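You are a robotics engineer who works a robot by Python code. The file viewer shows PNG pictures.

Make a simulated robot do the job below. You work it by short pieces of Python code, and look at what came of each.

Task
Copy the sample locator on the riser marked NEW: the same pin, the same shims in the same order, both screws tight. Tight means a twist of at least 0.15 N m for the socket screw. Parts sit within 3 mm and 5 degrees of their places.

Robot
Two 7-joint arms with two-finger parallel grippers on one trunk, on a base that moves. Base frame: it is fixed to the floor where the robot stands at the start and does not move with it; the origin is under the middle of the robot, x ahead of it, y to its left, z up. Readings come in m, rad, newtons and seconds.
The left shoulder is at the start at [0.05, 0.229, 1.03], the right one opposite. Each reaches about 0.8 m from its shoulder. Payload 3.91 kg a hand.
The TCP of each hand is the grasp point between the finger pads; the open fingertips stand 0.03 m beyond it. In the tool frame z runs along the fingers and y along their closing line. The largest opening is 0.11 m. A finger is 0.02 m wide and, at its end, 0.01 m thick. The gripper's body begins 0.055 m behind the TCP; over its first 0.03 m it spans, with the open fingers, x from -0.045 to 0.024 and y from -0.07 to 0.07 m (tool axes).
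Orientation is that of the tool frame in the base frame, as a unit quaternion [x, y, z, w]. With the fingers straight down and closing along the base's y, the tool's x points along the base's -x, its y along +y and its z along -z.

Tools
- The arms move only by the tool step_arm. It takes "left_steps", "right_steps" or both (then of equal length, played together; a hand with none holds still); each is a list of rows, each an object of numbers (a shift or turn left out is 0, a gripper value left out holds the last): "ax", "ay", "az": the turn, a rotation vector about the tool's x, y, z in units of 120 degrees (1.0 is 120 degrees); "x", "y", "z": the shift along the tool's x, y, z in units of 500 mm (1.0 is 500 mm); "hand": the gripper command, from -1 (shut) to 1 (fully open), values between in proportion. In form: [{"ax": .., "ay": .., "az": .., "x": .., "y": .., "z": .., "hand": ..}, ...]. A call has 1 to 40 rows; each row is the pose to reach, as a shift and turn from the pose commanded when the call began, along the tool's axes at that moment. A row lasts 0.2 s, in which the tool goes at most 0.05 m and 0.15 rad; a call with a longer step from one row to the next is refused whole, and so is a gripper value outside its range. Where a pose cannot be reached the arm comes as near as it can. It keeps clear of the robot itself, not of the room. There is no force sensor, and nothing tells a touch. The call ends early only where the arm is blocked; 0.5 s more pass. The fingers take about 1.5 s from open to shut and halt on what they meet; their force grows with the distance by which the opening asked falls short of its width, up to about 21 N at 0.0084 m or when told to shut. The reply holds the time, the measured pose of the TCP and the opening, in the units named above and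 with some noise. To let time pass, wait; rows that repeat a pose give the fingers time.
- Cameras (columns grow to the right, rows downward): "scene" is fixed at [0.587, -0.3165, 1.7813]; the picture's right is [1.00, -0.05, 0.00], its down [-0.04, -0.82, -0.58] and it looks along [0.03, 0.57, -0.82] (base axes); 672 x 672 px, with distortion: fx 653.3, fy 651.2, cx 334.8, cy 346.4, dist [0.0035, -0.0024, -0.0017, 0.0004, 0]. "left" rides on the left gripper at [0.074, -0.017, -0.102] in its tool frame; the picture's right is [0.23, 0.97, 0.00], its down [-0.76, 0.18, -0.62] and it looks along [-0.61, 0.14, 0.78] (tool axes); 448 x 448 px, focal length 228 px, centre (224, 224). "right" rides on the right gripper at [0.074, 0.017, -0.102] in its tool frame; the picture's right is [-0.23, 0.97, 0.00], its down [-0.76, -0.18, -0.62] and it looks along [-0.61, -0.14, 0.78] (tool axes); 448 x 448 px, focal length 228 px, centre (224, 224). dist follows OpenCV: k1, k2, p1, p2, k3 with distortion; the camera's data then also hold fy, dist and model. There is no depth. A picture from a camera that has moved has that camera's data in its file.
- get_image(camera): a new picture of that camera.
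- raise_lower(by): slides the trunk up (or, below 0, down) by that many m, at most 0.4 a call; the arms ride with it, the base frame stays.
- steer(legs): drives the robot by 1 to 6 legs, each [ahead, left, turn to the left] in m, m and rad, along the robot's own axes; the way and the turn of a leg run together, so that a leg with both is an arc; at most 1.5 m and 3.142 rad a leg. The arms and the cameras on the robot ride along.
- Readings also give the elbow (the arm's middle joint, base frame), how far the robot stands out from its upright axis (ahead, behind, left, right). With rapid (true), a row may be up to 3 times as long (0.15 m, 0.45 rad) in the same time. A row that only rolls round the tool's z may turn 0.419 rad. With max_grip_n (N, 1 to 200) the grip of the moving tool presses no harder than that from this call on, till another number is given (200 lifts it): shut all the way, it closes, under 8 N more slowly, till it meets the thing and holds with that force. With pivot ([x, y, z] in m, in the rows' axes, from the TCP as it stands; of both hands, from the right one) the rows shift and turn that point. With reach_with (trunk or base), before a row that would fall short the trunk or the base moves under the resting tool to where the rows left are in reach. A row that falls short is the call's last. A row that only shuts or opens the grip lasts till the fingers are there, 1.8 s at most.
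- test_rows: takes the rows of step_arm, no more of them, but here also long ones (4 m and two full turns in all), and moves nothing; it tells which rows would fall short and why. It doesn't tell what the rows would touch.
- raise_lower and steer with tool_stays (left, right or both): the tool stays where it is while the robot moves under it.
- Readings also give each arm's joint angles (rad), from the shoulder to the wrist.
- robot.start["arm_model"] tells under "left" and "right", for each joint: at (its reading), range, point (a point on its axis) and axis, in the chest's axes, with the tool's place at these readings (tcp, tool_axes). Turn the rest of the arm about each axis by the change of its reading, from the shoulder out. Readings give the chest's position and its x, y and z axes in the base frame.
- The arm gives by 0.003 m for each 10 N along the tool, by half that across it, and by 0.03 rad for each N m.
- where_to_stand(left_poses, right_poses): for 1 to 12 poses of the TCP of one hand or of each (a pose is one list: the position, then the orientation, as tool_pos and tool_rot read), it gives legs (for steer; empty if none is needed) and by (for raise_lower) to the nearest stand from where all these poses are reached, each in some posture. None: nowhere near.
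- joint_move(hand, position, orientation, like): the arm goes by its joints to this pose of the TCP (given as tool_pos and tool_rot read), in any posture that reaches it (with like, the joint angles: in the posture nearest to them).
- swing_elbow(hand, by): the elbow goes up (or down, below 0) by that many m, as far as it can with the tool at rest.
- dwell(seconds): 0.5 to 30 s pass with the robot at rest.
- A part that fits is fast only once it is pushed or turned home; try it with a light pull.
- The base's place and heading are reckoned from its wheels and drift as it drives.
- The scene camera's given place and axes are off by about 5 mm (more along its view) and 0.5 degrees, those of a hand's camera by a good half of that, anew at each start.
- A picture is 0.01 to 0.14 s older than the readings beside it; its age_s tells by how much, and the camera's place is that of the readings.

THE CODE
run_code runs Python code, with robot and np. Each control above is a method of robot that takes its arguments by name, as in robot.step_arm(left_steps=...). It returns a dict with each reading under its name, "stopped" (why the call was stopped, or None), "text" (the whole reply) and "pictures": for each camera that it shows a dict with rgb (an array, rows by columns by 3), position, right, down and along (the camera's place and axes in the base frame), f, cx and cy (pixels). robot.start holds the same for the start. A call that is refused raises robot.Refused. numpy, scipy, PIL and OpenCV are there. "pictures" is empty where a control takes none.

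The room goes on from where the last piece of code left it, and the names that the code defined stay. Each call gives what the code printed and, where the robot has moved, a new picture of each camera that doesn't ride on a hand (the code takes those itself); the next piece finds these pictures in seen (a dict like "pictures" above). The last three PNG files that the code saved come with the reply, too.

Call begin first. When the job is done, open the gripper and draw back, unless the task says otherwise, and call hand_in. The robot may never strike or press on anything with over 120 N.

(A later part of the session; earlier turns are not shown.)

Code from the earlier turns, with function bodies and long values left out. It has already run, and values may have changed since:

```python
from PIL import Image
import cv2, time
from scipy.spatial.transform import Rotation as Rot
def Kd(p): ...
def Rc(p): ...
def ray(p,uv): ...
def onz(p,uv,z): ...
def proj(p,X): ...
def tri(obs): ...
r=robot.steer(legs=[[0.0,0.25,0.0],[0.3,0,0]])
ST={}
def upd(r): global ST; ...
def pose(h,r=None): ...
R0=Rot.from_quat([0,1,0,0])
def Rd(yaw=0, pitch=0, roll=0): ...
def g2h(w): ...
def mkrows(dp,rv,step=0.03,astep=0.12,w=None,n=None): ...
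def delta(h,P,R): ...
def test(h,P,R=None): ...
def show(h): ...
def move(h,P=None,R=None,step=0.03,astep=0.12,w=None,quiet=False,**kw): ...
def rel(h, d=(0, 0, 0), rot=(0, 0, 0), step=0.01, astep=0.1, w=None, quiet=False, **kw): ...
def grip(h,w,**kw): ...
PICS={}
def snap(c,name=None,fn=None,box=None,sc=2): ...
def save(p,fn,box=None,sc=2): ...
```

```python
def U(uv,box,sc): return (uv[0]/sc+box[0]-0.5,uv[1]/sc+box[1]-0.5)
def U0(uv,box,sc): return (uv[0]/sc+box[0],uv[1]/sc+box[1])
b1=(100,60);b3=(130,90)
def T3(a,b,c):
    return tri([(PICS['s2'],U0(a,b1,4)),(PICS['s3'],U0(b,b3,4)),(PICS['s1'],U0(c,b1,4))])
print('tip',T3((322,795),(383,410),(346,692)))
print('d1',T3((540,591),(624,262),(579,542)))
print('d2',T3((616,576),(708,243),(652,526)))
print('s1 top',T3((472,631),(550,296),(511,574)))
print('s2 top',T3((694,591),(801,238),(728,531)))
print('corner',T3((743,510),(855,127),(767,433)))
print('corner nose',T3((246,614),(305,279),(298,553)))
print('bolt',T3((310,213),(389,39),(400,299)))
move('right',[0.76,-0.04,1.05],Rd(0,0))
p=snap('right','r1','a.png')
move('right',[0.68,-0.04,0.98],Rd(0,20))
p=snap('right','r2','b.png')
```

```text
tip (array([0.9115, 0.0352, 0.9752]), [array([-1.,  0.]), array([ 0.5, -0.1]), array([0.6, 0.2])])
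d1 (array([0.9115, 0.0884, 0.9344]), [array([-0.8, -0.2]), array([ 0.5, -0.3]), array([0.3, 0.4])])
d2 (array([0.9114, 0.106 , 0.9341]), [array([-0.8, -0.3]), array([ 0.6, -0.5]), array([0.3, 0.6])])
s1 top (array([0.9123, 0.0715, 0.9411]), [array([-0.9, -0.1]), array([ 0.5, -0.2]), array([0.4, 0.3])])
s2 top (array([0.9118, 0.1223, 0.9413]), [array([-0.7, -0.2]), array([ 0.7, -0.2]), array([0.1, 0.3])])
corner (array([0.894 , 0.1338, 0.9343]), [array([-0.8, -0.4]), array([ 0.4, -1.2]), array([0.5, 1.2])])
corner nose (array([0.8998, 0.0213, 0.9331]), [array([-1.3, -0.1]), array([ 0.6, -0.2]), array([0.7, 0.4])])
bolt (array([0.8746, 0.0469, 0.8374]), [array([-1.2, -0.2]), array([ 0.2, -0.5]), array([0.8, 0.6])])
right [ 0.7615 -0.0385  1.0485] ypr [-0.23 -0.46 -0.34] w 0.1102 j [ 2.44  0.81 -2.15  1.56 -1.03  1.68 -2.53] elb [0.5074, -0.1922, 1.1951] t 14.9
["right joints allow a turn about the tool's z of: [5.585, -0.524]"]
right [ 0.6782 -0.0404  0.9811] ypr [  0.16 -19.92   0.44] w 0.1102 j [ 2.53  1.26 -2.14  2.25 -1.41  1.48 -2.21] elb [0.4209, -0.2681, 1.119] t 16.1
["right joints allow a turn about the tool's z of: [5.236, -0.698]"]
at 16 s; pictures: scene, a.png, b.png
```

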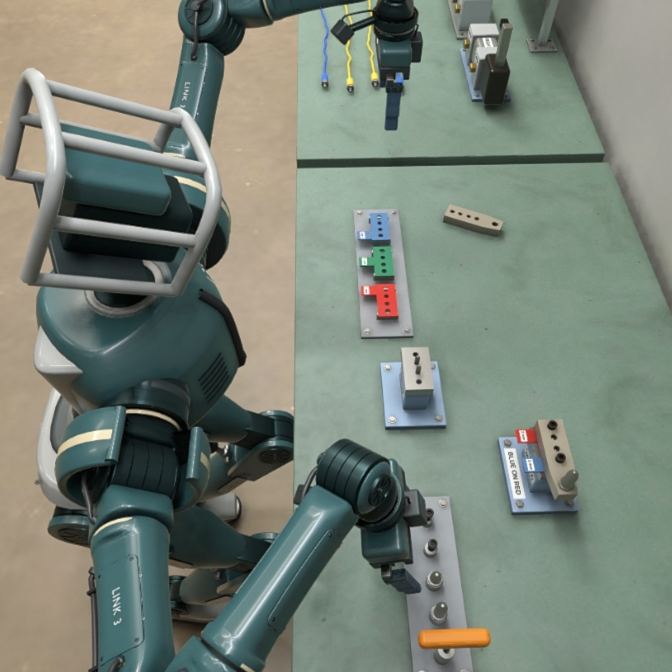

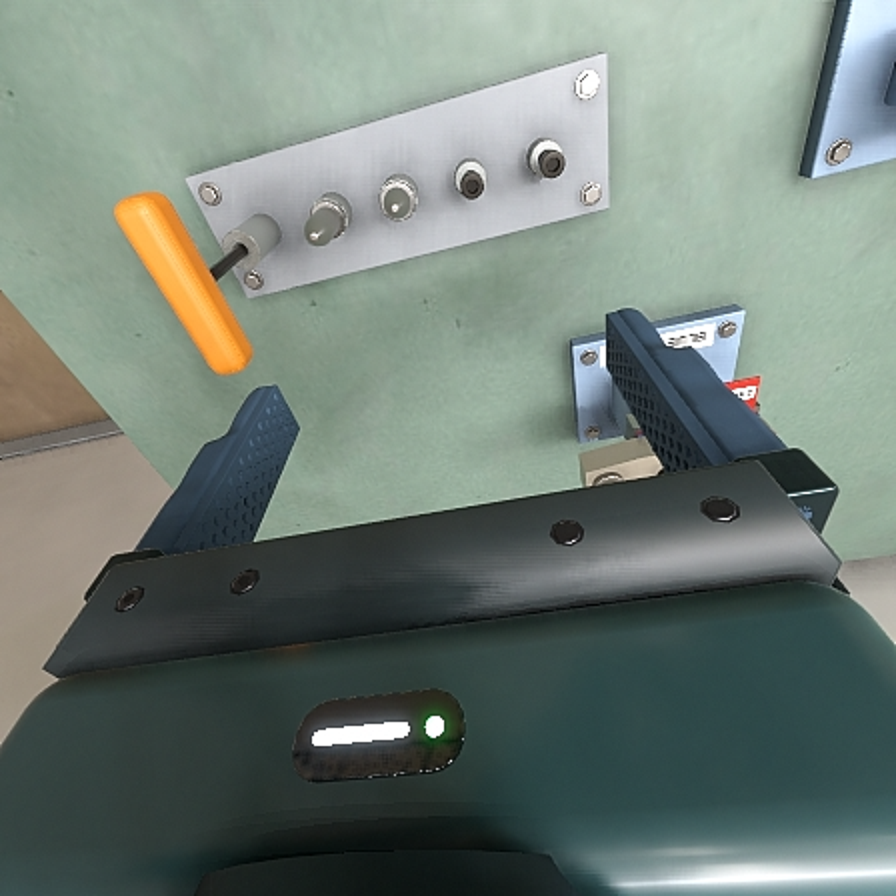

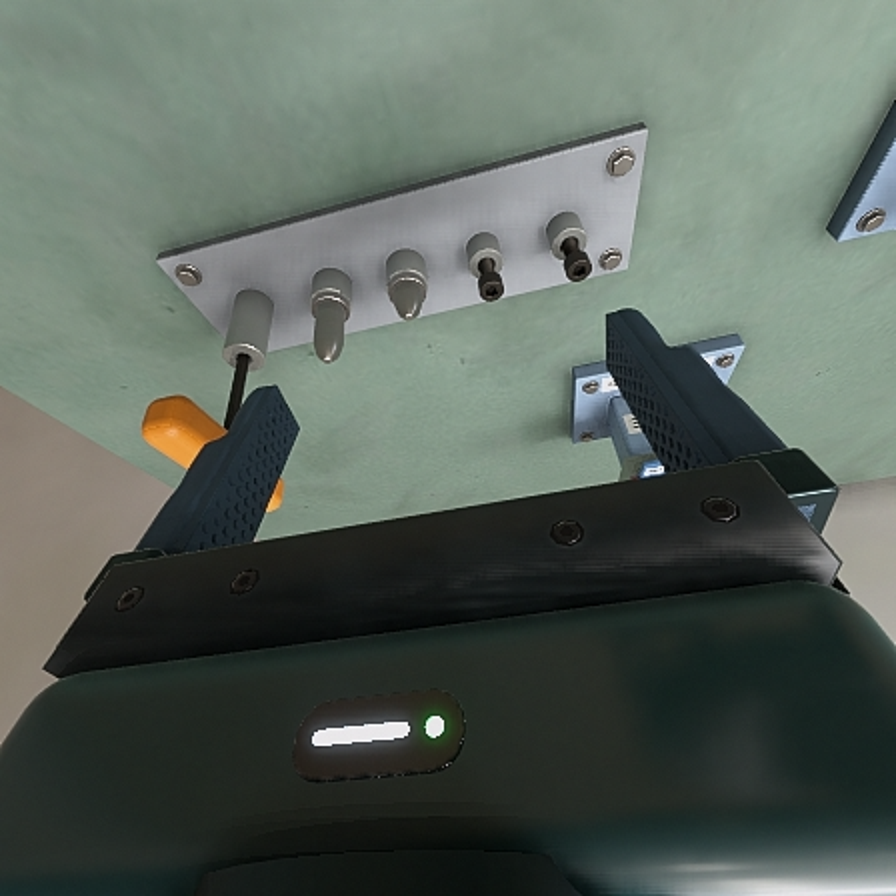

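```python
def T2(a,b,n1='r1',n2='r2',sc=2): return tri([(PICS[n1],np.array(a)/sc),(PICS[n2],np.array(b)/sc)])
print('long tip',T2((315,236),(328,359)))
print('short tip',T2((398,206),(408,317)))
print('scr1',T2((472,186),(491,291)))
print('scr2',T2((551,165),(579,270)))
print('bolt',T2((586,85),(621,162)))
print('keyholder',T2((241,249),(243,356)))
move('right',[0.70,0.05,1.05],Rd(0,0))
move('right',[0.72,0.22,1.0],Rd(0,0))
p=snap('right','n1','a.png')
move('right',[0.68,0.22,0.97],Rd(0,25))
p=snap('right','n2','b.png')
move('right',[0.74,0.22,1.0],Rd(60,0))
p=snap('right','n3','c.png')
```

```text
long tip (array([ 0.7321, -0.1074,  0.8863]), [array([ 0.9, -0.1]), array([-0.9,  0.2])])
short tip (array([ 0.7309, -0.0627,  0.8703]), [array([-0.3,  0. ]), array([ 0.3, -0.1])])
scr1 (array([ 0.7318, -0.0199,  0.8641]), [array([ 0.6, -0.2]), array([-0.7,  0.2])])
scr2 (array([0.7318, 0.024 , 0.8636]), [array([ 1.1, -0.5]), array([-1.2,  0.3])])
bolt (array([0.704 , 0.0513, 0.829 ]), [array([ 0.8, -0.4]), array([-1. ,  0.3])])
keyholder (array([ 0.7316, -0.1576,  0.8705]), [array([ 1., -0.]), array([-1. ,  0.3])])
right [0.7006 0.0537 1.05  ] ypr [-0.    0.34 -0.57] w 0.1102 j [ 2.42  0.75 -1.98  1.8  -0.95  1.66 -2.19] elb [0.5119, -0.1763, 1.2034] t 17.3
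["right joints allow a turn about the tool's z of: [5.411, -0.873]"]
right [0.7214 0.2185 1.0023] ypr [-0.11  0.    0.11] w 0.1102 j [ 2.27  0.28 -1.94  1.61 -0.9   1.44 -1.99] elb [0.5863, -0.0472, 1.2199] t 18.9
["right joints allow a turn about the tool's z of: [5.411, -1.222]"]
right [0.6816 0.2186 0.9681] ypr [ -0.15 -25.18   0.15] w 0.1102 j [ 2.47  0.29 -2.03  2.1  -1.32  1.09 -1.49] elb [0.5447, -0.0467, 1.2598] t 20.2
["right joints allow a turn about the tool's z of: [4.887, -1.571]"]
right [0.7385 0.2201 0.9994] ypr [60.1  -0.31  0.08] w 0.1102 j [ 2.14  0.3  -1.8   1.54 -1.03  1.54 -3.01] elb [0.6075, -0.0508, 1.1867] t 22.6
["right joints allow a turn about the tool's z of: [6.283, 0.0]"]
at 23 s; pictures: scene, a.png, b.png, c.png
```

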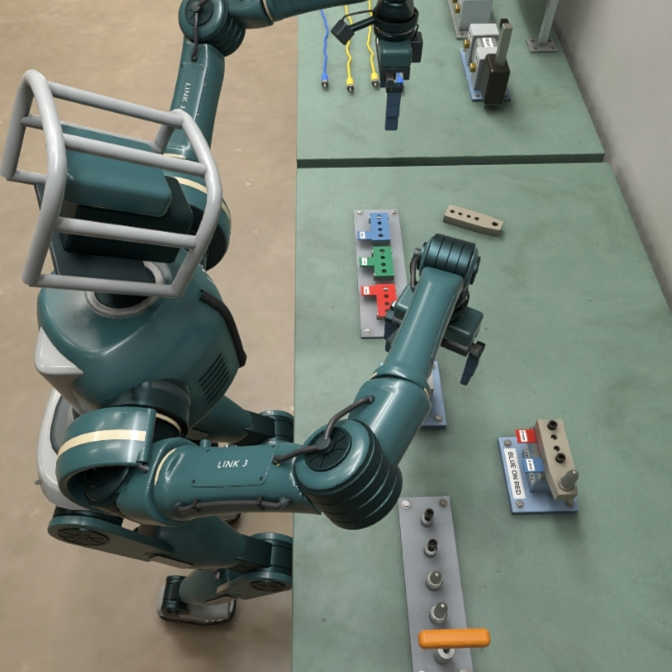

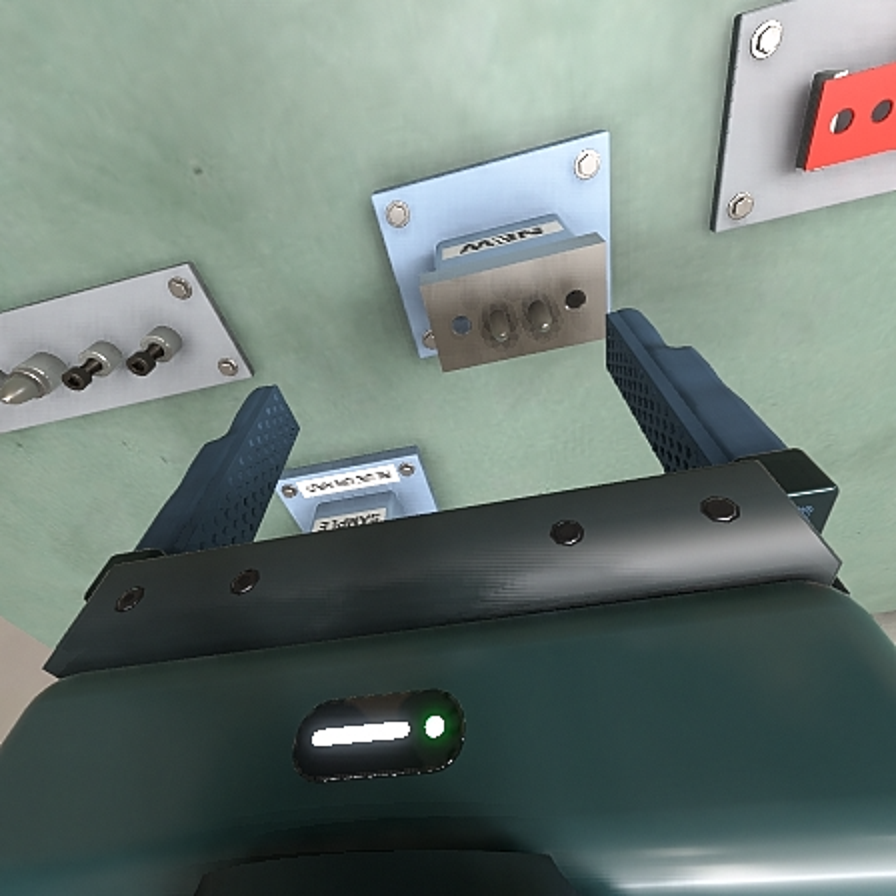

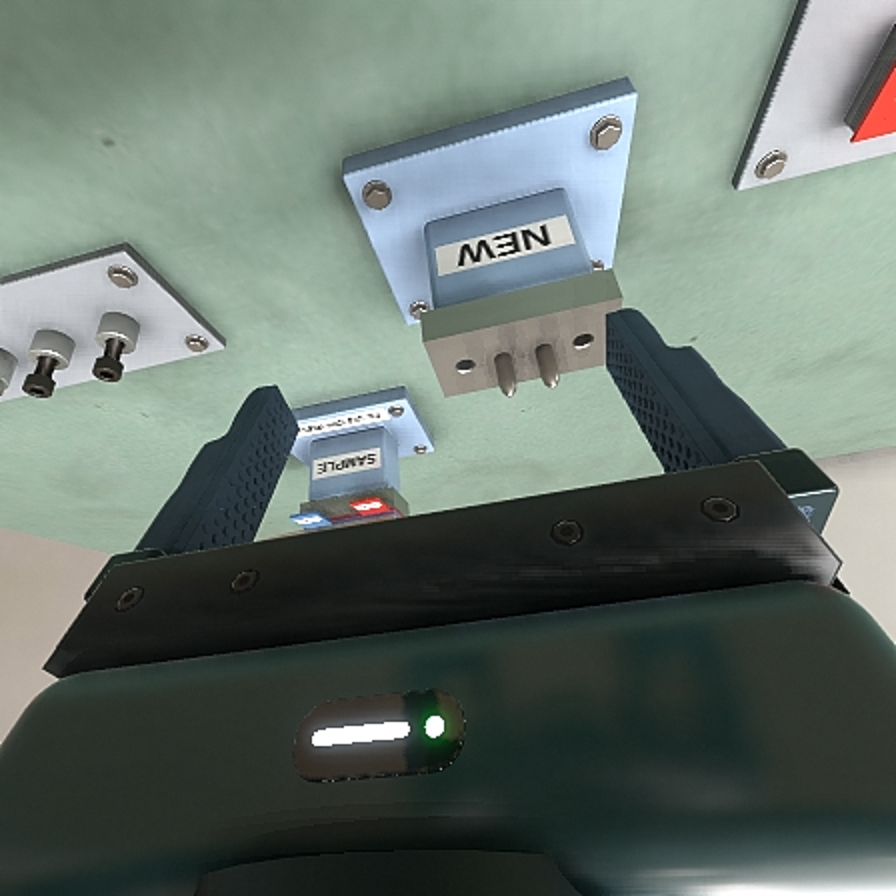

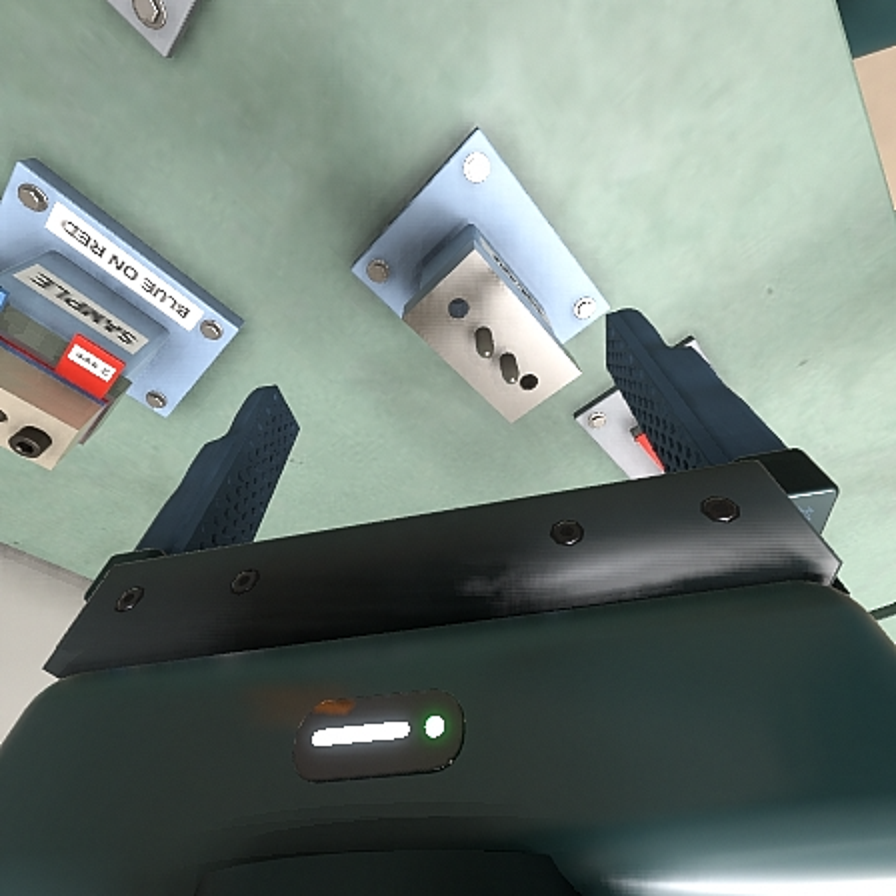

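```python
def look(h,name,P,R,fn=None,**kw):
    move(h,P,R,quiet=True,**kw); upd(robot.dwell(seconds=0.6)); show(h)
    return snap(h,name,fn)
_move=move
def move(h,P=None,R=None,step=0.03,astep=0.12,w=None,quiet=False,**kw):
    dp,rv=delta(h,P,R)
    rows=mkrows(dp,rv,step,astep,w)
    assert len(rows)<=40,len(rows)
    r=upd(robot.step_arm(**{h+'_steps':rows},**kw))
    if not quiet: show(h)
    ex=[l for l in r['text'].split('\n') if not any(l.startswith(k) for k in ('clock','left_','right_','trunk','robot x','stands','chest')) and 'joints allow' not in l]
    if ex: print(ex)
    return r
look('right','n3',[0.74,0.22,1.0],Rd(55,0))
look('right','n1',[0.72,0.22,0.98],Rd(0,0))
look('right','n2',[0.69,0.22,0.97],Rd(0,22))
look('right','n4',[0.74,0.23,0.98],Rd(-60,0))
look('right','n5',[0.74,0.23,0.99],Rd(-120,0))
look('right','n6',[0.73,0.23,0.99],Rd(-180,0))
look('right','n7',[0.74,0.25,1.06],Rd(-90,0))
look('right','n8',[0.78,0.20,1.0],Rd(0,0))
def sheet(names,fn,cols=2,sc=1.4,box=(0,0,448,300)):
    ims=[Image.fromarray(PICS[n]['rgb'] if isinstance(n,str) else n).crop(box) for n in names]
    w,h=int(ims[0].width*sc),int(ims[0].height*sc)
    S=Image.new('RGB',(w*cols,h*((len(ims)+cols-1)//cols)))
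    for i,im in enumerate(ims): S.paste(im.resize((w,h),Image.BICUBIC),((i%cols)*w,(i//cols)*h))
    S.save(fn)
sheet(['n4','n5','n6','n7','n8','n1'],'a.png')
```

```text
right [0.7395 0.2206 1.0004] ypr [54.77  0.47 -0.4 ] w 0.1102 j [ 2.15  0.28 -1.82  1.53 -1.02  1.55 -2.93] elb [0.6086, -0.0459, 1.1896] t 23.8
right [0.7194 0.2193 0.9795] ypr [0.11 0.11 0.34] w 0.1102 j [ 2.25  0.28 -1.97  1.65 -0.92  1.38 -1.97] elb [0.5916, -0.0458, 1.2107] t 26.4
right [0.6908 0.2202 0.9708] ypr [  0.14 -21.79  -0.14] w 0.1102 j [ 2.45  0.29 -2.04  2.03 -1.24  1.11 -1.59] elb [0.5524, -0.0498, 1.2575] t 28.2
right [0.74   0.2309 0.9793] ypr [-60.16  -0.13   0.47] w 0.1102 j [ 2.33  0.18 -2.12  1.55 -0.79  1.31 -1.04] elb [0.5808, -0.0174, 1.2331] t 31.3
right [0.7405 0.2295 0.9904] ypr [-120.     -0.04   -0.16] w 0.1102 j [ 2.43  0.12 -2.24  1.52 -0.63  1.26 -0.1 ] elb [0.5559, -0.0013, 1.2573] t 34.0
right [0.7292 0.2298 0.9906] ypr [-179.89   -0.      0.11] w 0.1102 j [ 2.45  0.13 -2.23  1.57 -0.64  1.25  0.97] elb [0.5573, -0.0032, 1.2592] t 36.9
right [0.7393 0.2499 1.0595] ypr [-90.16  -0.24  -0.24] w 0.1102 j [ 2.29  0.15 -1.87  1.33 -0.84  1.6  -0.48] elb [0.5878, -0.0058, 1.2276] t 40.6
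right [0.7816 0.2003 0.9999] ypr [0.   0.   0.11] w 0.1102 j [ 2.03  0.3  -1.73  1.39 -1.14  1.64 -2.07] elb [0.6222, -0.0516, 1.1613] t 44.4
at 44 s; pictures: scene, a.png
```

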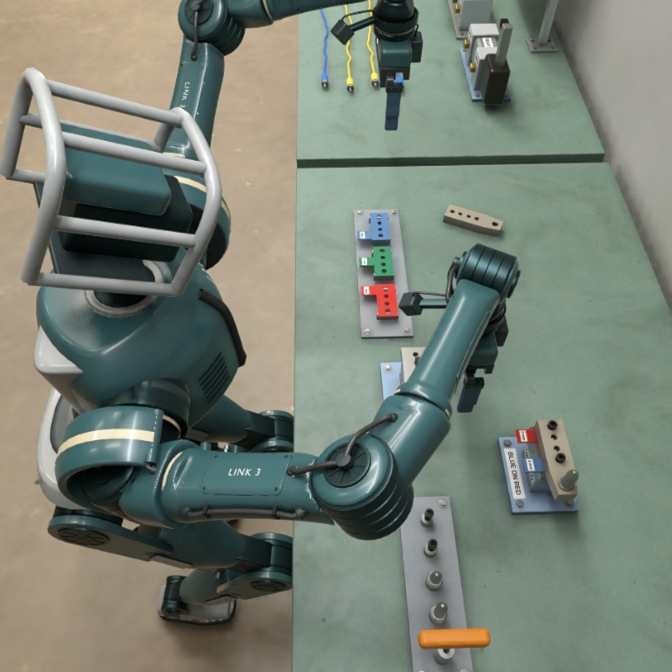

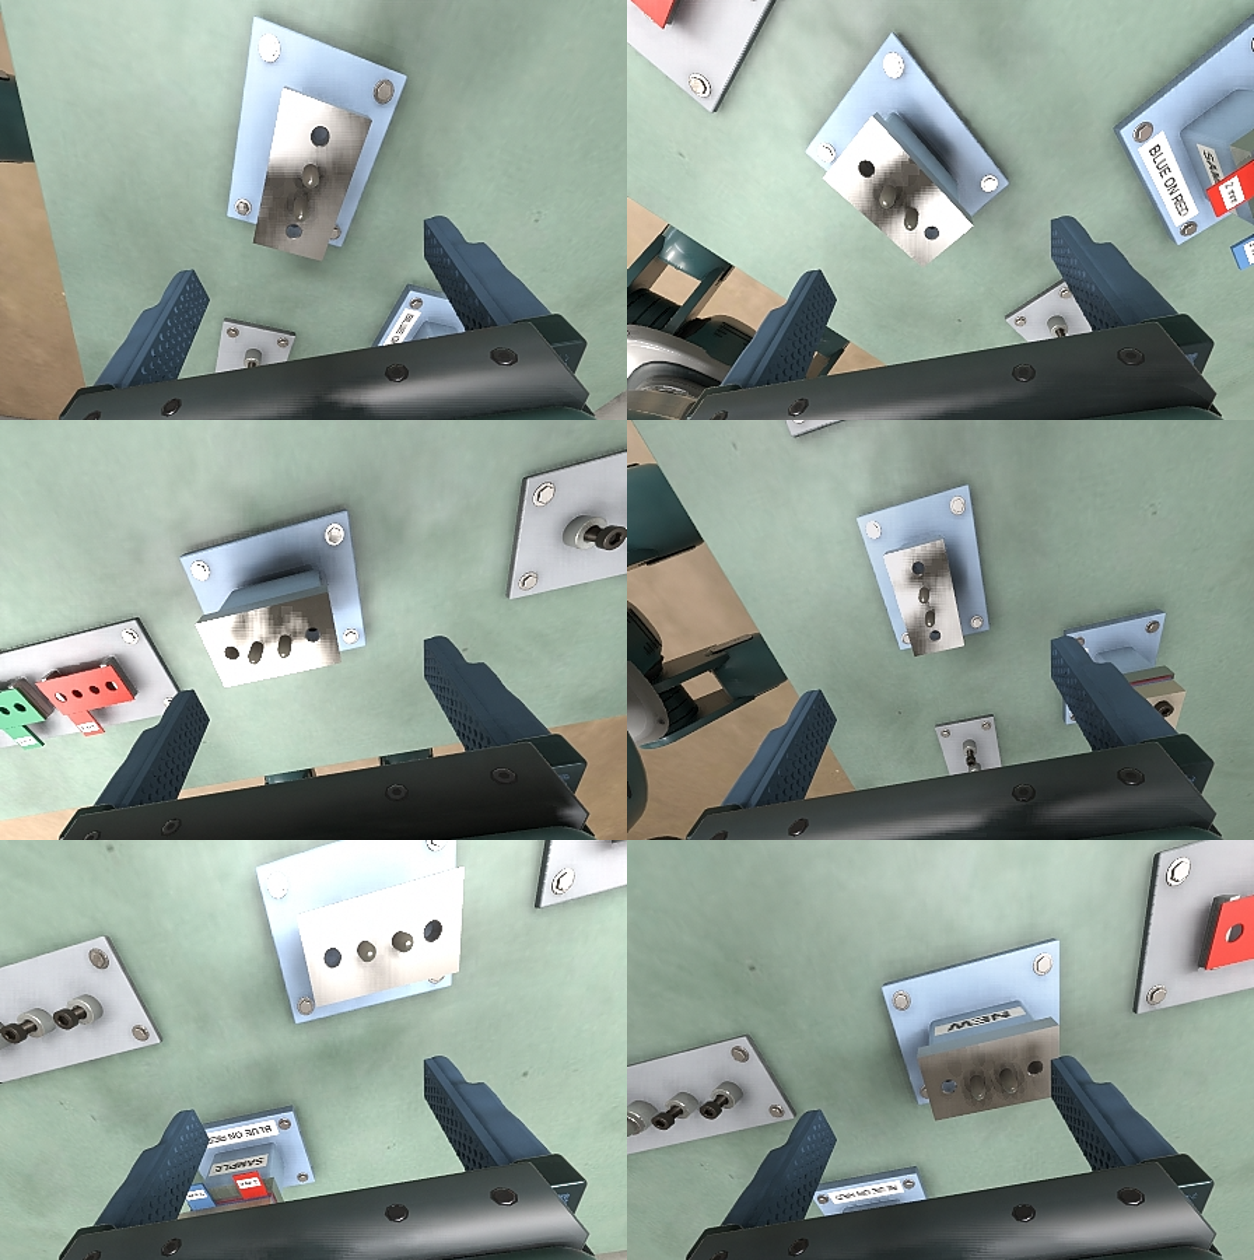

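```python
from scipy.optimize import least_squares
from scipy import ndimage as ndi
CAL={'right':np.zeros(7),'left':np.zeros(7)}
def cam(p,c):
    # c: rotvec(3) and shift(3) in camera axes, df
    R=Rc(p); 
    return np.array(p['position'])+R@c[3:6], R@Rot.from_rotvec(c[:3]).as_matrix(), p['f']*(1+c[6])
def pj(p,X,c=None):
    if c is None: c=CAL[p['cam']]
    o,R,f=cam(p,c); q=(np.atleast_2d(X)-o)@R
    return np.stack([q[:,0]/q[:,2]*f+p['cx'],q[:,1]/q[:,2]*f+p['cy']],1)   # continuous coords (pixel i spans i..i+1)
def ry(p,uv,c=None):
    if c is None: c=CAL[p['cam']]
    o,R,f=cam(p,c); v=R@np.array([(uv[0]-p['cx'])/f,(uv[1]-p['cy'])/f,1]); return o,v/np.linalg.norm(v)
def oz(p,uv,z):
    o,v=ry(p,uv); return o+v*(z-o[2])/v[2]
def tr(obs):
    A=np.zeros((3,3));b=np.zeros(3)
    for p,uv in obs:
        o,v=ry(p,uv);M=np.eye(3)-np.outer(v,v);A+=M;b+=M@o
    X=np.linalg.solve(A,b)
    return X,np.round([pj(p,X)[0]-uv for p,uv in obs],1).tolist()
for n in PICS: PICS[n]['cam']='right'
def snap(c,name=None,fn=None,box=None,sc=2):
    p=robot.get_image(camera=c)['pictures'][c]
    p['st']=ST; p['cam']=c
    if name: PICS[name]=p
    if fn: save(p,fn,box,sc)
    return p
clk={'n4':((0,0),{'hp':(320,135),'hm':(294,231),'mp':(269,48),'pp':(384,90),'mm':(244,207)}),
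'n5':((627,0),{'hp':(866,168),'hm':(932,233),'pp':(893,64),'pm':(989,184),'mp':(827,152)}),
'n6':((0,420),{'hp':(232,653),'hm':(312,635),'pp':(201,570),'pm':(335,534),'mm':(351,636)}),
'n7':((627,420),{'hp':(918,568),'hm':(935,635),'mp':(874,529),'pp':(957,505),'pm':(976,622)}),
'n8':((0,840),{'hm':(332,957),'hp':(433,930),'mm':(278,884),'pm':(306,1005)}),
'n1':((627,840),{'hm':(949,1086),'hp':(1035,1068),'mm':(901,1000),'mp':(1043,964)})}
keys=['hp','hm','mp','pp','mm','pm']
OBS=[(n,k,(np.array(v)+0.5-o)/1.4) for n,(o,d) in clk.items() for k,v in d.items()]
X0=np.array([tr([(PICS[n],uv) for n,kk,uv in OBS if kk==k])[0] for k in keys]);print(X0)
def res(x):
    c=np.r_[x[:6],0];X=x[6:].reshape(-1,3)
    return np.concatenate([pj(PICS[n],X[keys.index(k)],c)[0]-uv for n,k,uv in OBS]+[x[:3]/0.01*0.3,x[3:6]/0.005*0.3])
s=least_squares(res,np.r_[np.zeros(6),X0.ravel()]);print(s.x[:6],s.x[6:].reshape(-1,3),np.std(s.fun),np.std(res(np.r_[np.zeros(6),X0.ravel()])))
CAL['right']=np.r_[s.x[:6],0]
def rect(p,z,xr,yr,res=0.0001,grid=0.01,fn=None):
    # top view: up = +x, left = +y
    xs=np.arange(xr[1],xr[0],-res)-res/2; ys=np.arange(yr[1],yr[0],-res)-res/2
    Y,X=np.meshgrid(ys,xs); P=np.stack([X.ravel(),Y.ravel(),np.full(X.size,z)],1)
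    uv=(pj(p,P)-0.5).astype(np.float32).reshape(*X.shape,2)
    im=cv2.remap(p['rgb'],uv[...,0],uv[...,1],cv2.INTER_CUBIC)
    if grid:
        for x in np.arange(np.ceil(xr[0]/grid),xr[1]/grid)*grid:
            v=int(round((xr[1]-x)/res)); cv2.putText(im,'%.0f'%(x*1000),(0,v),0,0.4,(255,255,0),1)
            for y in np.arange(np.ceil(yr[0]/grid),yr[1]/grid)*grid:
                u=int(round((yr[1]-y)/res)); cv2.drawMarker(im,(u,v),(255,0,255),cv2.MARKER_CROSS,7,1)
        for y in np.arange(np.ceil(yr[0]/grid),yr[1]/grid)*grid:
            cv2.putText(im,'%.0f'%(y*1000),(int(round((yr[1]-y)/res))-10,12),0,0.4,(255,255,0),1)
    if fn: Image.fromarray(im).save(fn)
    return im
def tile(ims,fn,cols=2):
    h=max(i.shape[0] for i in ims);w=max(i.shape[1] for i in ims)
    S=Image.new('RGB',(w*cols,h*((len(ims)+cols-1)//cols)))
    for i,im in enumerate(ims): S.paste(Image.fromarray(im),((i%cols)*w,(i//cols)*h))
    S.save(fn)
zt=s.x[6:].reshape(-1,3)[:2,2].mean()
tile([rect(PICS['n%d'%i],zt,(0.71,0.77),(0.19,0.28),0.00016) for i in range(1,9)],'a.png')
```

```text
[[0.7308 0.2761 0.9079]
 [0.7307 0.2251 0.9084]
 [0.6926 0.3007 0.8324]
 [0.7673 0.3026 0.8375]
 [0.6942 0.1993 0.8339]
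 [0.7673 0.2011 0.8332]]
[-0.0074 -0.0069  0.0189  0.0031  0.0102 -0.0204] [[0.7329 0.2785 0.9239]
 [0.7318 0.2256 0.9243]
 [0.6953 0.3041 0.8468]
 [0.772  0.3032 0.8494]
 [0.693  0.2007 0.8482]
 [0.7692 0.1994 0.8483]] 0.6444878282661111 2.258886590404321
at 44 s; pictures: a.png
```

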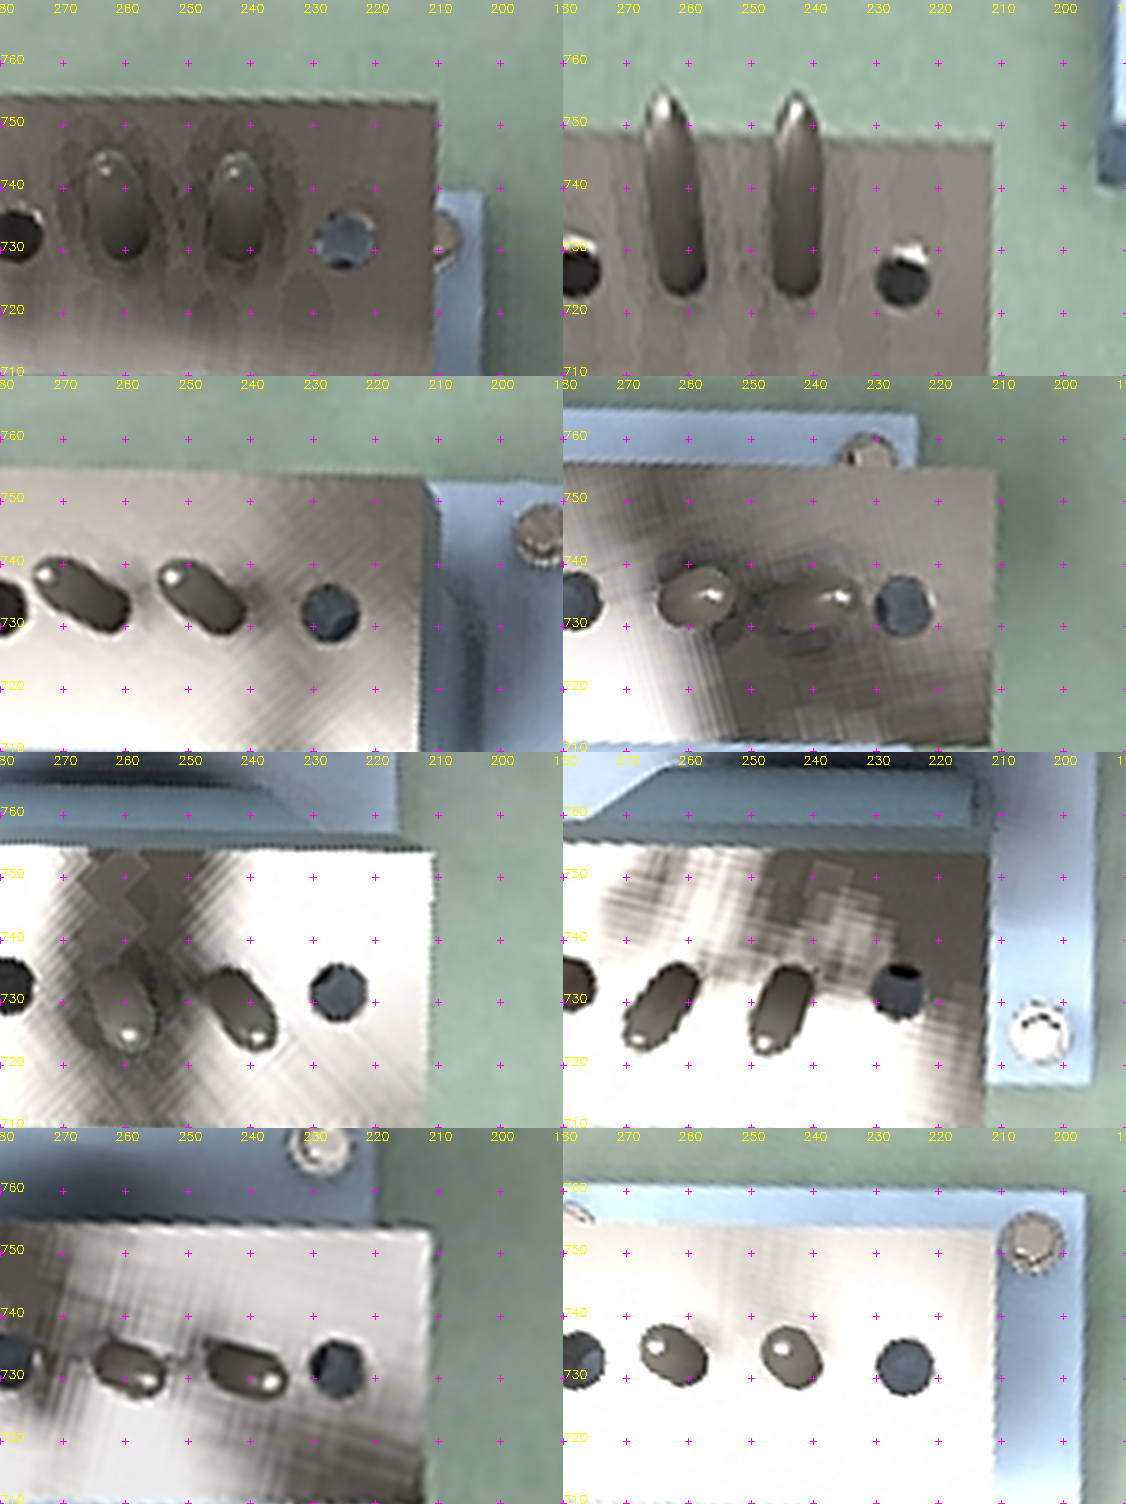

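```python
look('right','n9',[0.72,0.22,1.0],Rd(0,0,25))
look('right','n10',[0.72,0.27,1.0],Rd(0,0,-20))
look('right','n11',[0.75,0.27,0.99],Rd(-90,20,0))
look('right','n12',[0.70,0.25,0.975],Rd(-10,20,0))
sheet(['n2','n3','n9','n10','n11','n12'],'a.png')
for n in ['n1','n4','n6','n9']:
    p=PICS[n]; P,Q=pose('right',p['st']); print(Q.inv().apply(p['position']-P), Q.inv().apply(p['along']),Q.inv().apply(p['right']),p['f'],p['age_s'])
```

```text
right [0.7219 0.2193 0.9987] ypr [  0.16  -0.2  -24.71] w 0.1102 j [ 2.19  0.05 -1.9   1.44 -1.06  1.82 -1.92] elb [0.607, 0.0268, 1.2063] t 46.3
right [0.7175 0.2707 1.0022] ypr [ 0.09 -0.13 20.04] w 0.1102 j [ 2.04  0.38 -1.68  1.67 -1.02  1.27 -1.88] elb [0.6147, -0.0748, 1.1609] t 48.7
right [0.7501 0.27   0.9899] ypr [-90.15 -20.28  -0.05] w 0.1102 j [ 2.26 -0.15 -2.1   1.18 -0.86  1.67 -0.51] elb [0.591, 0.0847, 1.2146] t 52.6
right [0.7    0.2506 0.9729] ypr [ -9.88 -19.79  -0.14] w 0.1102 j [ 2.31  0.2  -1.9   1.86 -1.25  1.3  -1.43] elb [0.5799, -0.0241, 1.2311] t 55.9
[ 0.075   0.018  -0.1025] [-0.6071 -0.1447  0.7813] [-0.2275  0.9738  0.0036] 227.6 0.044
[ 0.0719  0.0172 -0.1025] [-0.6067 -0.1411  0.7823] [-0.2259  0.9741  0.0006] 227.6 0.027
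[ 0.0732  0.0173 -0.1017] [-0.6098 -0.1415  0.7797] [-0.2271  0.9739 -0.0008] 227.6 0.027
[ 0.0745  0.0171 -0.1046] [-0.606  -0.1401  0.7831] [-0.2266  0.974  -0.001 ] 227.6 0.027
at 56 s; pictures: scene, a.png
```

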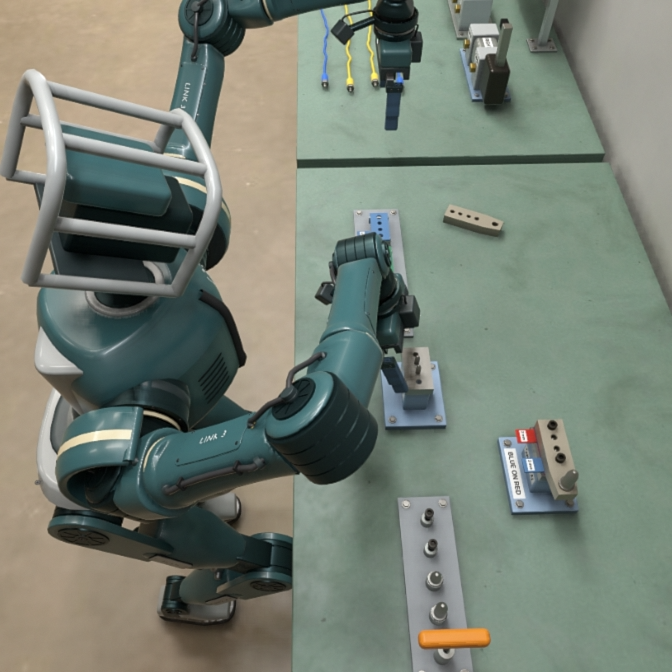

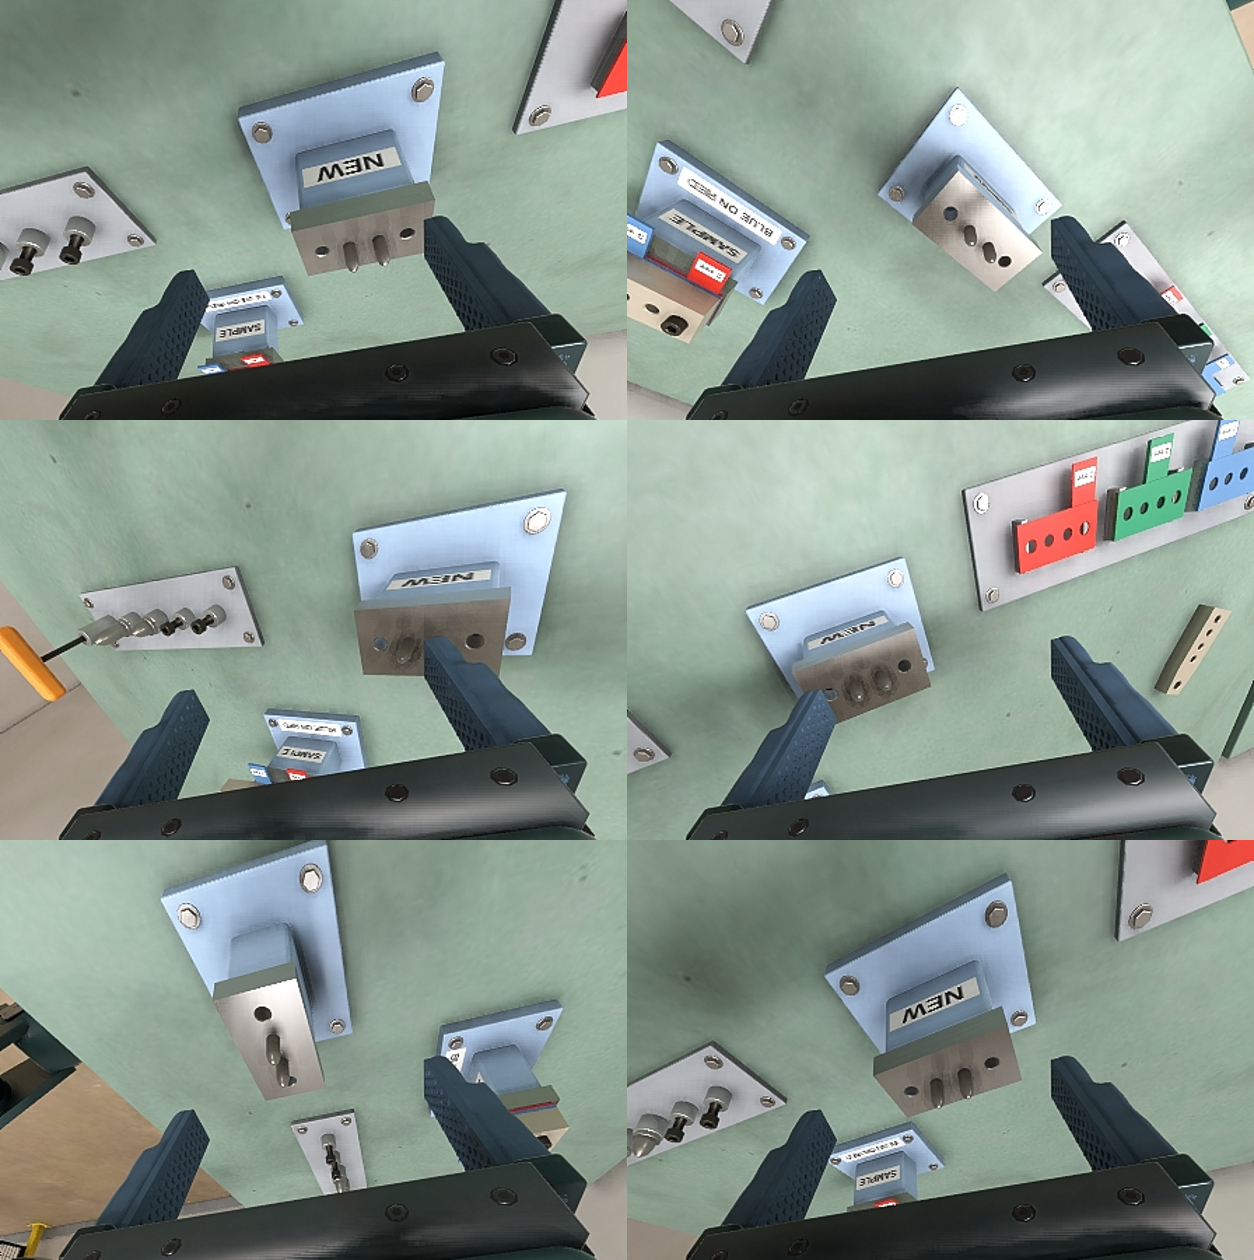

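```python
clk.update({'n2':((0,0),{'hm':(322,250),'hp':(407,233),'mm':(261,132),'mp':(422,90)}),
'n3':((627,0),{'hm':(951,213),'hp':(1005,261),'mm':(958,115),'pm':(896,193),'mp':(1042,206)}),
'n9':((0,420),{'hm':(381,644),'hp':(475,640),'mm':(369,548),'mp':(538,520),'pp':(515,641)}),
'n10':((627,420),{'hp':(904,665),'mm':(769,621),'mp':(896,579)}),
'n11':((0,840),{'hp':(262,1013),'mp':(189,916),'pp':(311,878),'pm':(337,1026)}),
'n12':((627,840),{'hm':(911,1091),'hp':(991,1062),'mm':(849,985),'mp':(996,914),'pp':(1019,1018)})})
OBS=[(n,k,(np.array(v)+0.5-o)/1.4) for n,(o,d) in clk.items() for k,v in d.items()]
NOM={}
def nominal(h,names):
    t=[];R=[]
    for n in names:
        p=PICS[n];P,Q=pose(h,p['st']);t.append(Q.inv().apply(p['position']-P));R.append((Q.inv()*Rot.from_matrix(Rc(p))))
    print(np.std(t,0)); m=Rot.concatenate(R).mean(); print(np.std([(m.inv()*r).as_rotvec() for r in R],0))
    NOM[h]=(np.mean(t,0),m); print(NOM[h][0],m.as_matrix().T)
nominal('right',list(clk))
def withpose(p,P,Q):
    q=dict(p);t,m=NOM[p['cam']];M=(Q*m).as_matrix()
    q['position']=P+Q.apply(t);q['right'],q['down'],q['along']=M.T;return q
for mode in ('pic','tcp'):
    PP={n:(PICS[n] if mode=='pic' else withpose(PICS[n],*pose('right',PICS[n]['st']))) for n in clk}
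    def res(x):
        c=np.r_[x[:6],0];X=x[6:].reshape(-1,3)
        return np.concatenate([pj(PP[n],X[keys.index(k)],c)[0]-uv for n,k,uv in OBS]+[x[:3]/0.01*0.3,x[3:6]/0.005*0.3])
    s=least_squares(res,np.r_[np.zeros(6),X0.ravel()]);print(mode,s.x[:6],'\n',s.x[6:].reshape(-1,3),np.std(s.fun))
    for n in clk: print(n,np.round([s.fun[2*i:2*i+2] for i,o in enumerate(OBS) if o[0]==n],1).tolist())
```

```text
[0.0009 0.0009 0.0009]
[0.0017 0.0017 0.001 ]
[ 0.0736  0.0169 -0.1026] [[-0.2267  0.974   0.0003]
 [-0.762  -0.1772 -0.6228]
 [-0.6065 -0.1414  0.7824]]
pic [-0.0081 -0.0017  0.0102  0.0027 -0.0011 -0.0048] 
 [[0.7326 0.2775 0.908 ]
 [0.732  0.2255 0.9083]
 [0.6953 0.3025 0.8332]
 [0.7711 0.3021 0.8343]
 [0.6939 0.2006 0.8336]
 [0.7693 0.2003 0.8342]] 0.8441228865889228
n4 [[-2.0, 0.8], [-2.3, 0.1], [-1.2, -0.1], [-1.2, 0.8], [-2.3, -0.1]]
n5 [[0.9, 0.7], [-0.1, 0.0], [0.9, 0.3], [0.2, -0.3], [0.4, -0.1]]
n6 [[0.2, -0.7], [0.7, -0.6], [-0.9, -0.7], [-0.2, 0.1], [0.3, -0.6]]
n7 [[0.3, 0.4], [0.2, 0.5], [0.1, 0.5], [1.1, 0.1], [0.5, -0.0]]
n8 [[1.5, -0.1], [1.4, -0.0], [0.1, -0.1], [0.4, 0.2]]
n1 [[0.6, 1.2], [0.5, 1.0], [0.9, 1.1], [0.5, 1.5]]
n2 [[-0.3, 1.1], [-0.6, 0.2], [-0.5, 1.1], [-0.8, 0.4]]
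n3 [[-1.8, -0.3], [-1.9, -0.5], [-1.3, -0.7], [-0.7, -0.2], [-0.8, 0.0]]
n9 [[-0.1, -1.2], [0.2, -0.2], [-0.2, -0.8], [-0.7, -0.1], [0.7, 0.0]]
n10 [[0.8, 0.2], [0.8, -0.2], [0.4, -0.3]]
n11 [[-0.5, -0.1], [-0.5, -0.1], [-0.9, 0.3], [-1.1, 0.2]]
n12 [[1.8, -1.2], [2.3, -1.2], [1.2, -0.9], [1.5, -1.1], [1.7, -0.5]]
tcp [-0.0031  0.0074  0.0017  0.0018  0.0018 -0.006 ] 
 [[0.7326 0.2777 0.9107]
 [0.7327 0.2258 0.9109]
 [0.6951 0.3025 0.8351]
 [0.7707 0.303  0.8351]
 [0.695  0.2005 0.8355]
 [0.7706 0.2008 0.8362]] 0.6870067071229288
n4 [[-0.5, 1.9], [-0.8, 1.0], [0.2, 1.3], [-0.8, 1.8], [-1.1, 0.7]]
n5 [[-0.5, 0.2], [-1.0, -0.3], [-0.3, 0.1], [-0.4, -0.4], [-0.8, -0.3]]
n6 [[0.3, -0.9], [0.7, -1.1], [-0.3, -0.4], [-0.1, 0.2], [0.1, -0.5]]
n7 [[0.4, 0.0], [0.2, 0.2], [0.2, 0.2], [0.9, -0.2], [0.6, -0.0]]
n8 [[0.9, -0.2], [0.1, -0.1], [-0.1, 0.7], [-0.2, 0.3]]
n1 [[0.7, 0.0], [0.9, -0.4], [0.7, 0.2], [0.2, 0.5]]
n2 [[0.9, -0.8], [0.7, -1.4], [1.4, -0.9], [0.9, -1.4]]
n3 [[-0.9, -0.3], [-0.8, -0.2], [-0.5, -0.6], [-0.4, -0.1], [0.2, 0.2]]
n9 [[-0.5, -0.8], [0.3, 0.1], [-0.4, -0.3], [-0.4, -0.1], [1.1, -0.1]]
n10 [[0.5, -0.8], [0.1, -1.3], [-0.1, -1.4]]
n11 [[-0.5, -0.3], [-0.1, -0.6], [-1.2, -0.7], [-0.7, 0.1]]
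n12 [[0.1, 1.0], [0.4, 1.5], [0.1, 1.2], [-0.3, 1.6], [-0.1, 0.7]]
at 56 s; pictures: none, as the robot has not moved
```

```python
for i in range(3):
    p=snap('right'); print(p['position'],p['along'])
    upd(robot.dwell(seconds=0.5)); show('right')
for i in range(6):
    r=upd(robot.step_arm(right_steps=[{'x':0}])); show('right'); p=snap('right'); print('   ',p['position'],p['along'], r['chest position'],r['right_joint angles'])
print(r['pictures'].keys())
```

```text
[0.6006 0.2838 1.0457] [ 0.7981 -0.2867 -0.5299]
right [0.7    0.2507 0.9728] ypr [ -9.88 -19.79  -0.14] w 0.1102 j [ 2.31  0.2  -1.9   1.86 -1.25  1.3  -1.43] elb [0.5799, -0.0241, 1.2311] t 56.4
[0.6006 0.2839 1.0457] [ 0.7981 -0.2869 -0.5299]
right [0.7    0.2507 0.9729] ypr [ -9.88 -19.79  -0.14] w 0.1102 j [ 2.31  0.2  -1.9   1.86 -1.25  1.3  -1.43] elb [0.5799, -0.0241, 1.2311] t 56.9
[0.6005 0.2839 1.0457] [ 0.7981 -0.2868 -0.5298]
right [0.7    0.2507 0.9729] ypr [ -9.88 -19.79  -0.14] w 0.1102 j [ 2.31  0.2  -1.9   1.86 -1.25  1.3  -1.43] elb [0.5799, -0.0241, 1.2311] t 57.4
right [0.7    0.2507 0.9729] ypr [ -9.88 -19.79  -0.14] w 0.1102 j [ 2.31  0.2  -1.9   1.86 -1.25  1.3  -1.43] elb [0.5799, -0.0241, 1.2311] t 57.7
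    [0.6006 0.2838 1.0457] [ 0.7981 -0.2869 -0.5298] [0.2985, 0.249, 1.03] [2.306, 0.201, -1.904, 1.864, -1.255, 1.299, -1.431]
right [0.7    0.2507 0.9729] ypr [ -9.88 -19.79  -0.14] w 0.1102 j [ 2.31  0.2  -1.9   1.86 -1.25  1.3  -1.43] elb [0.5799, -0.0241, 1.2311] t 58.0
    [0.6006 0.2838 1.0457] [ 0.7981 -0.2869 -0.5299] [0.2985, 0.249, 1.03] [2.306, 0.201, -1.904, 1.864, -1.255, 1.299, -1.431]
right [0.7    0.2507 0.9729] ypr [ -9.88 -19.79  -0.14] w 0.1102 j [ 2.31  0.2  -1.9   1.86 -1.25  1.3  -1.43] elb [0.5799, -0.0241, 1.2311] t 58.3
    [0.6006 0.2838 1.0457] [ 0.7981 -0.2869 -0.5298] [0.2985, 0.249, 1.03] [2.306, 0.201, -1.904, 1.864, -1.255, 1.299, -1.431]
right [0.7    0.2507 0.9729] ypr [ -9.88 -19.79  -0.14] w 0.1102 j [ 2.31  0.2  -1.9   1.86 -1.25  1.3  -1.43] elb [0.5799, -0.0241, 1.2311] t 58.6
    [0.6006 0.2838 1.0457] [ 0.7981 -0.2869 -0.5298] [0.2985, 0.249, 1.03] [2.306, 0.201, -1.904, 1.864, -1.255, 1.299, -1.431]
right [0.7    0.2507 0.9729] ypr [ -9.88 -19.79  -0.14] w 0.1102 j [ 2.31  0.2  -1.9   1.86 -1.25  1.3  -1.43] elb [0.5799, -0.0241, 1.2311] t 58.9
    [0.6006 0.2838 1.0457] [ 0.7981 -0.2869 -0.5298] [0.2985, 0.249, 1.03] [2.306, 0.201, -1.904, 1.864, -1.255, 1.299, -1.431]
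right [0.7    0.2507 0.9729] ypr [ -9.88 -19.79  -0.14] w 0.1102 j [ 2.31  0.2  -1.9   1.86 -1.25  1.3  -1.43] elb [0.5799, -0.0241, 1.2311] t 59.2
    [0.6006 0.2838 1.0457] [ 0.7981 -0.2869 -0.5298] [0.2985, 0.249, 1.03] [2.306, 0.201, -1.904, 1.864, -1.255, 1.299, -1.431]
dict_keys([])
at 59 s; pictures: scene
```

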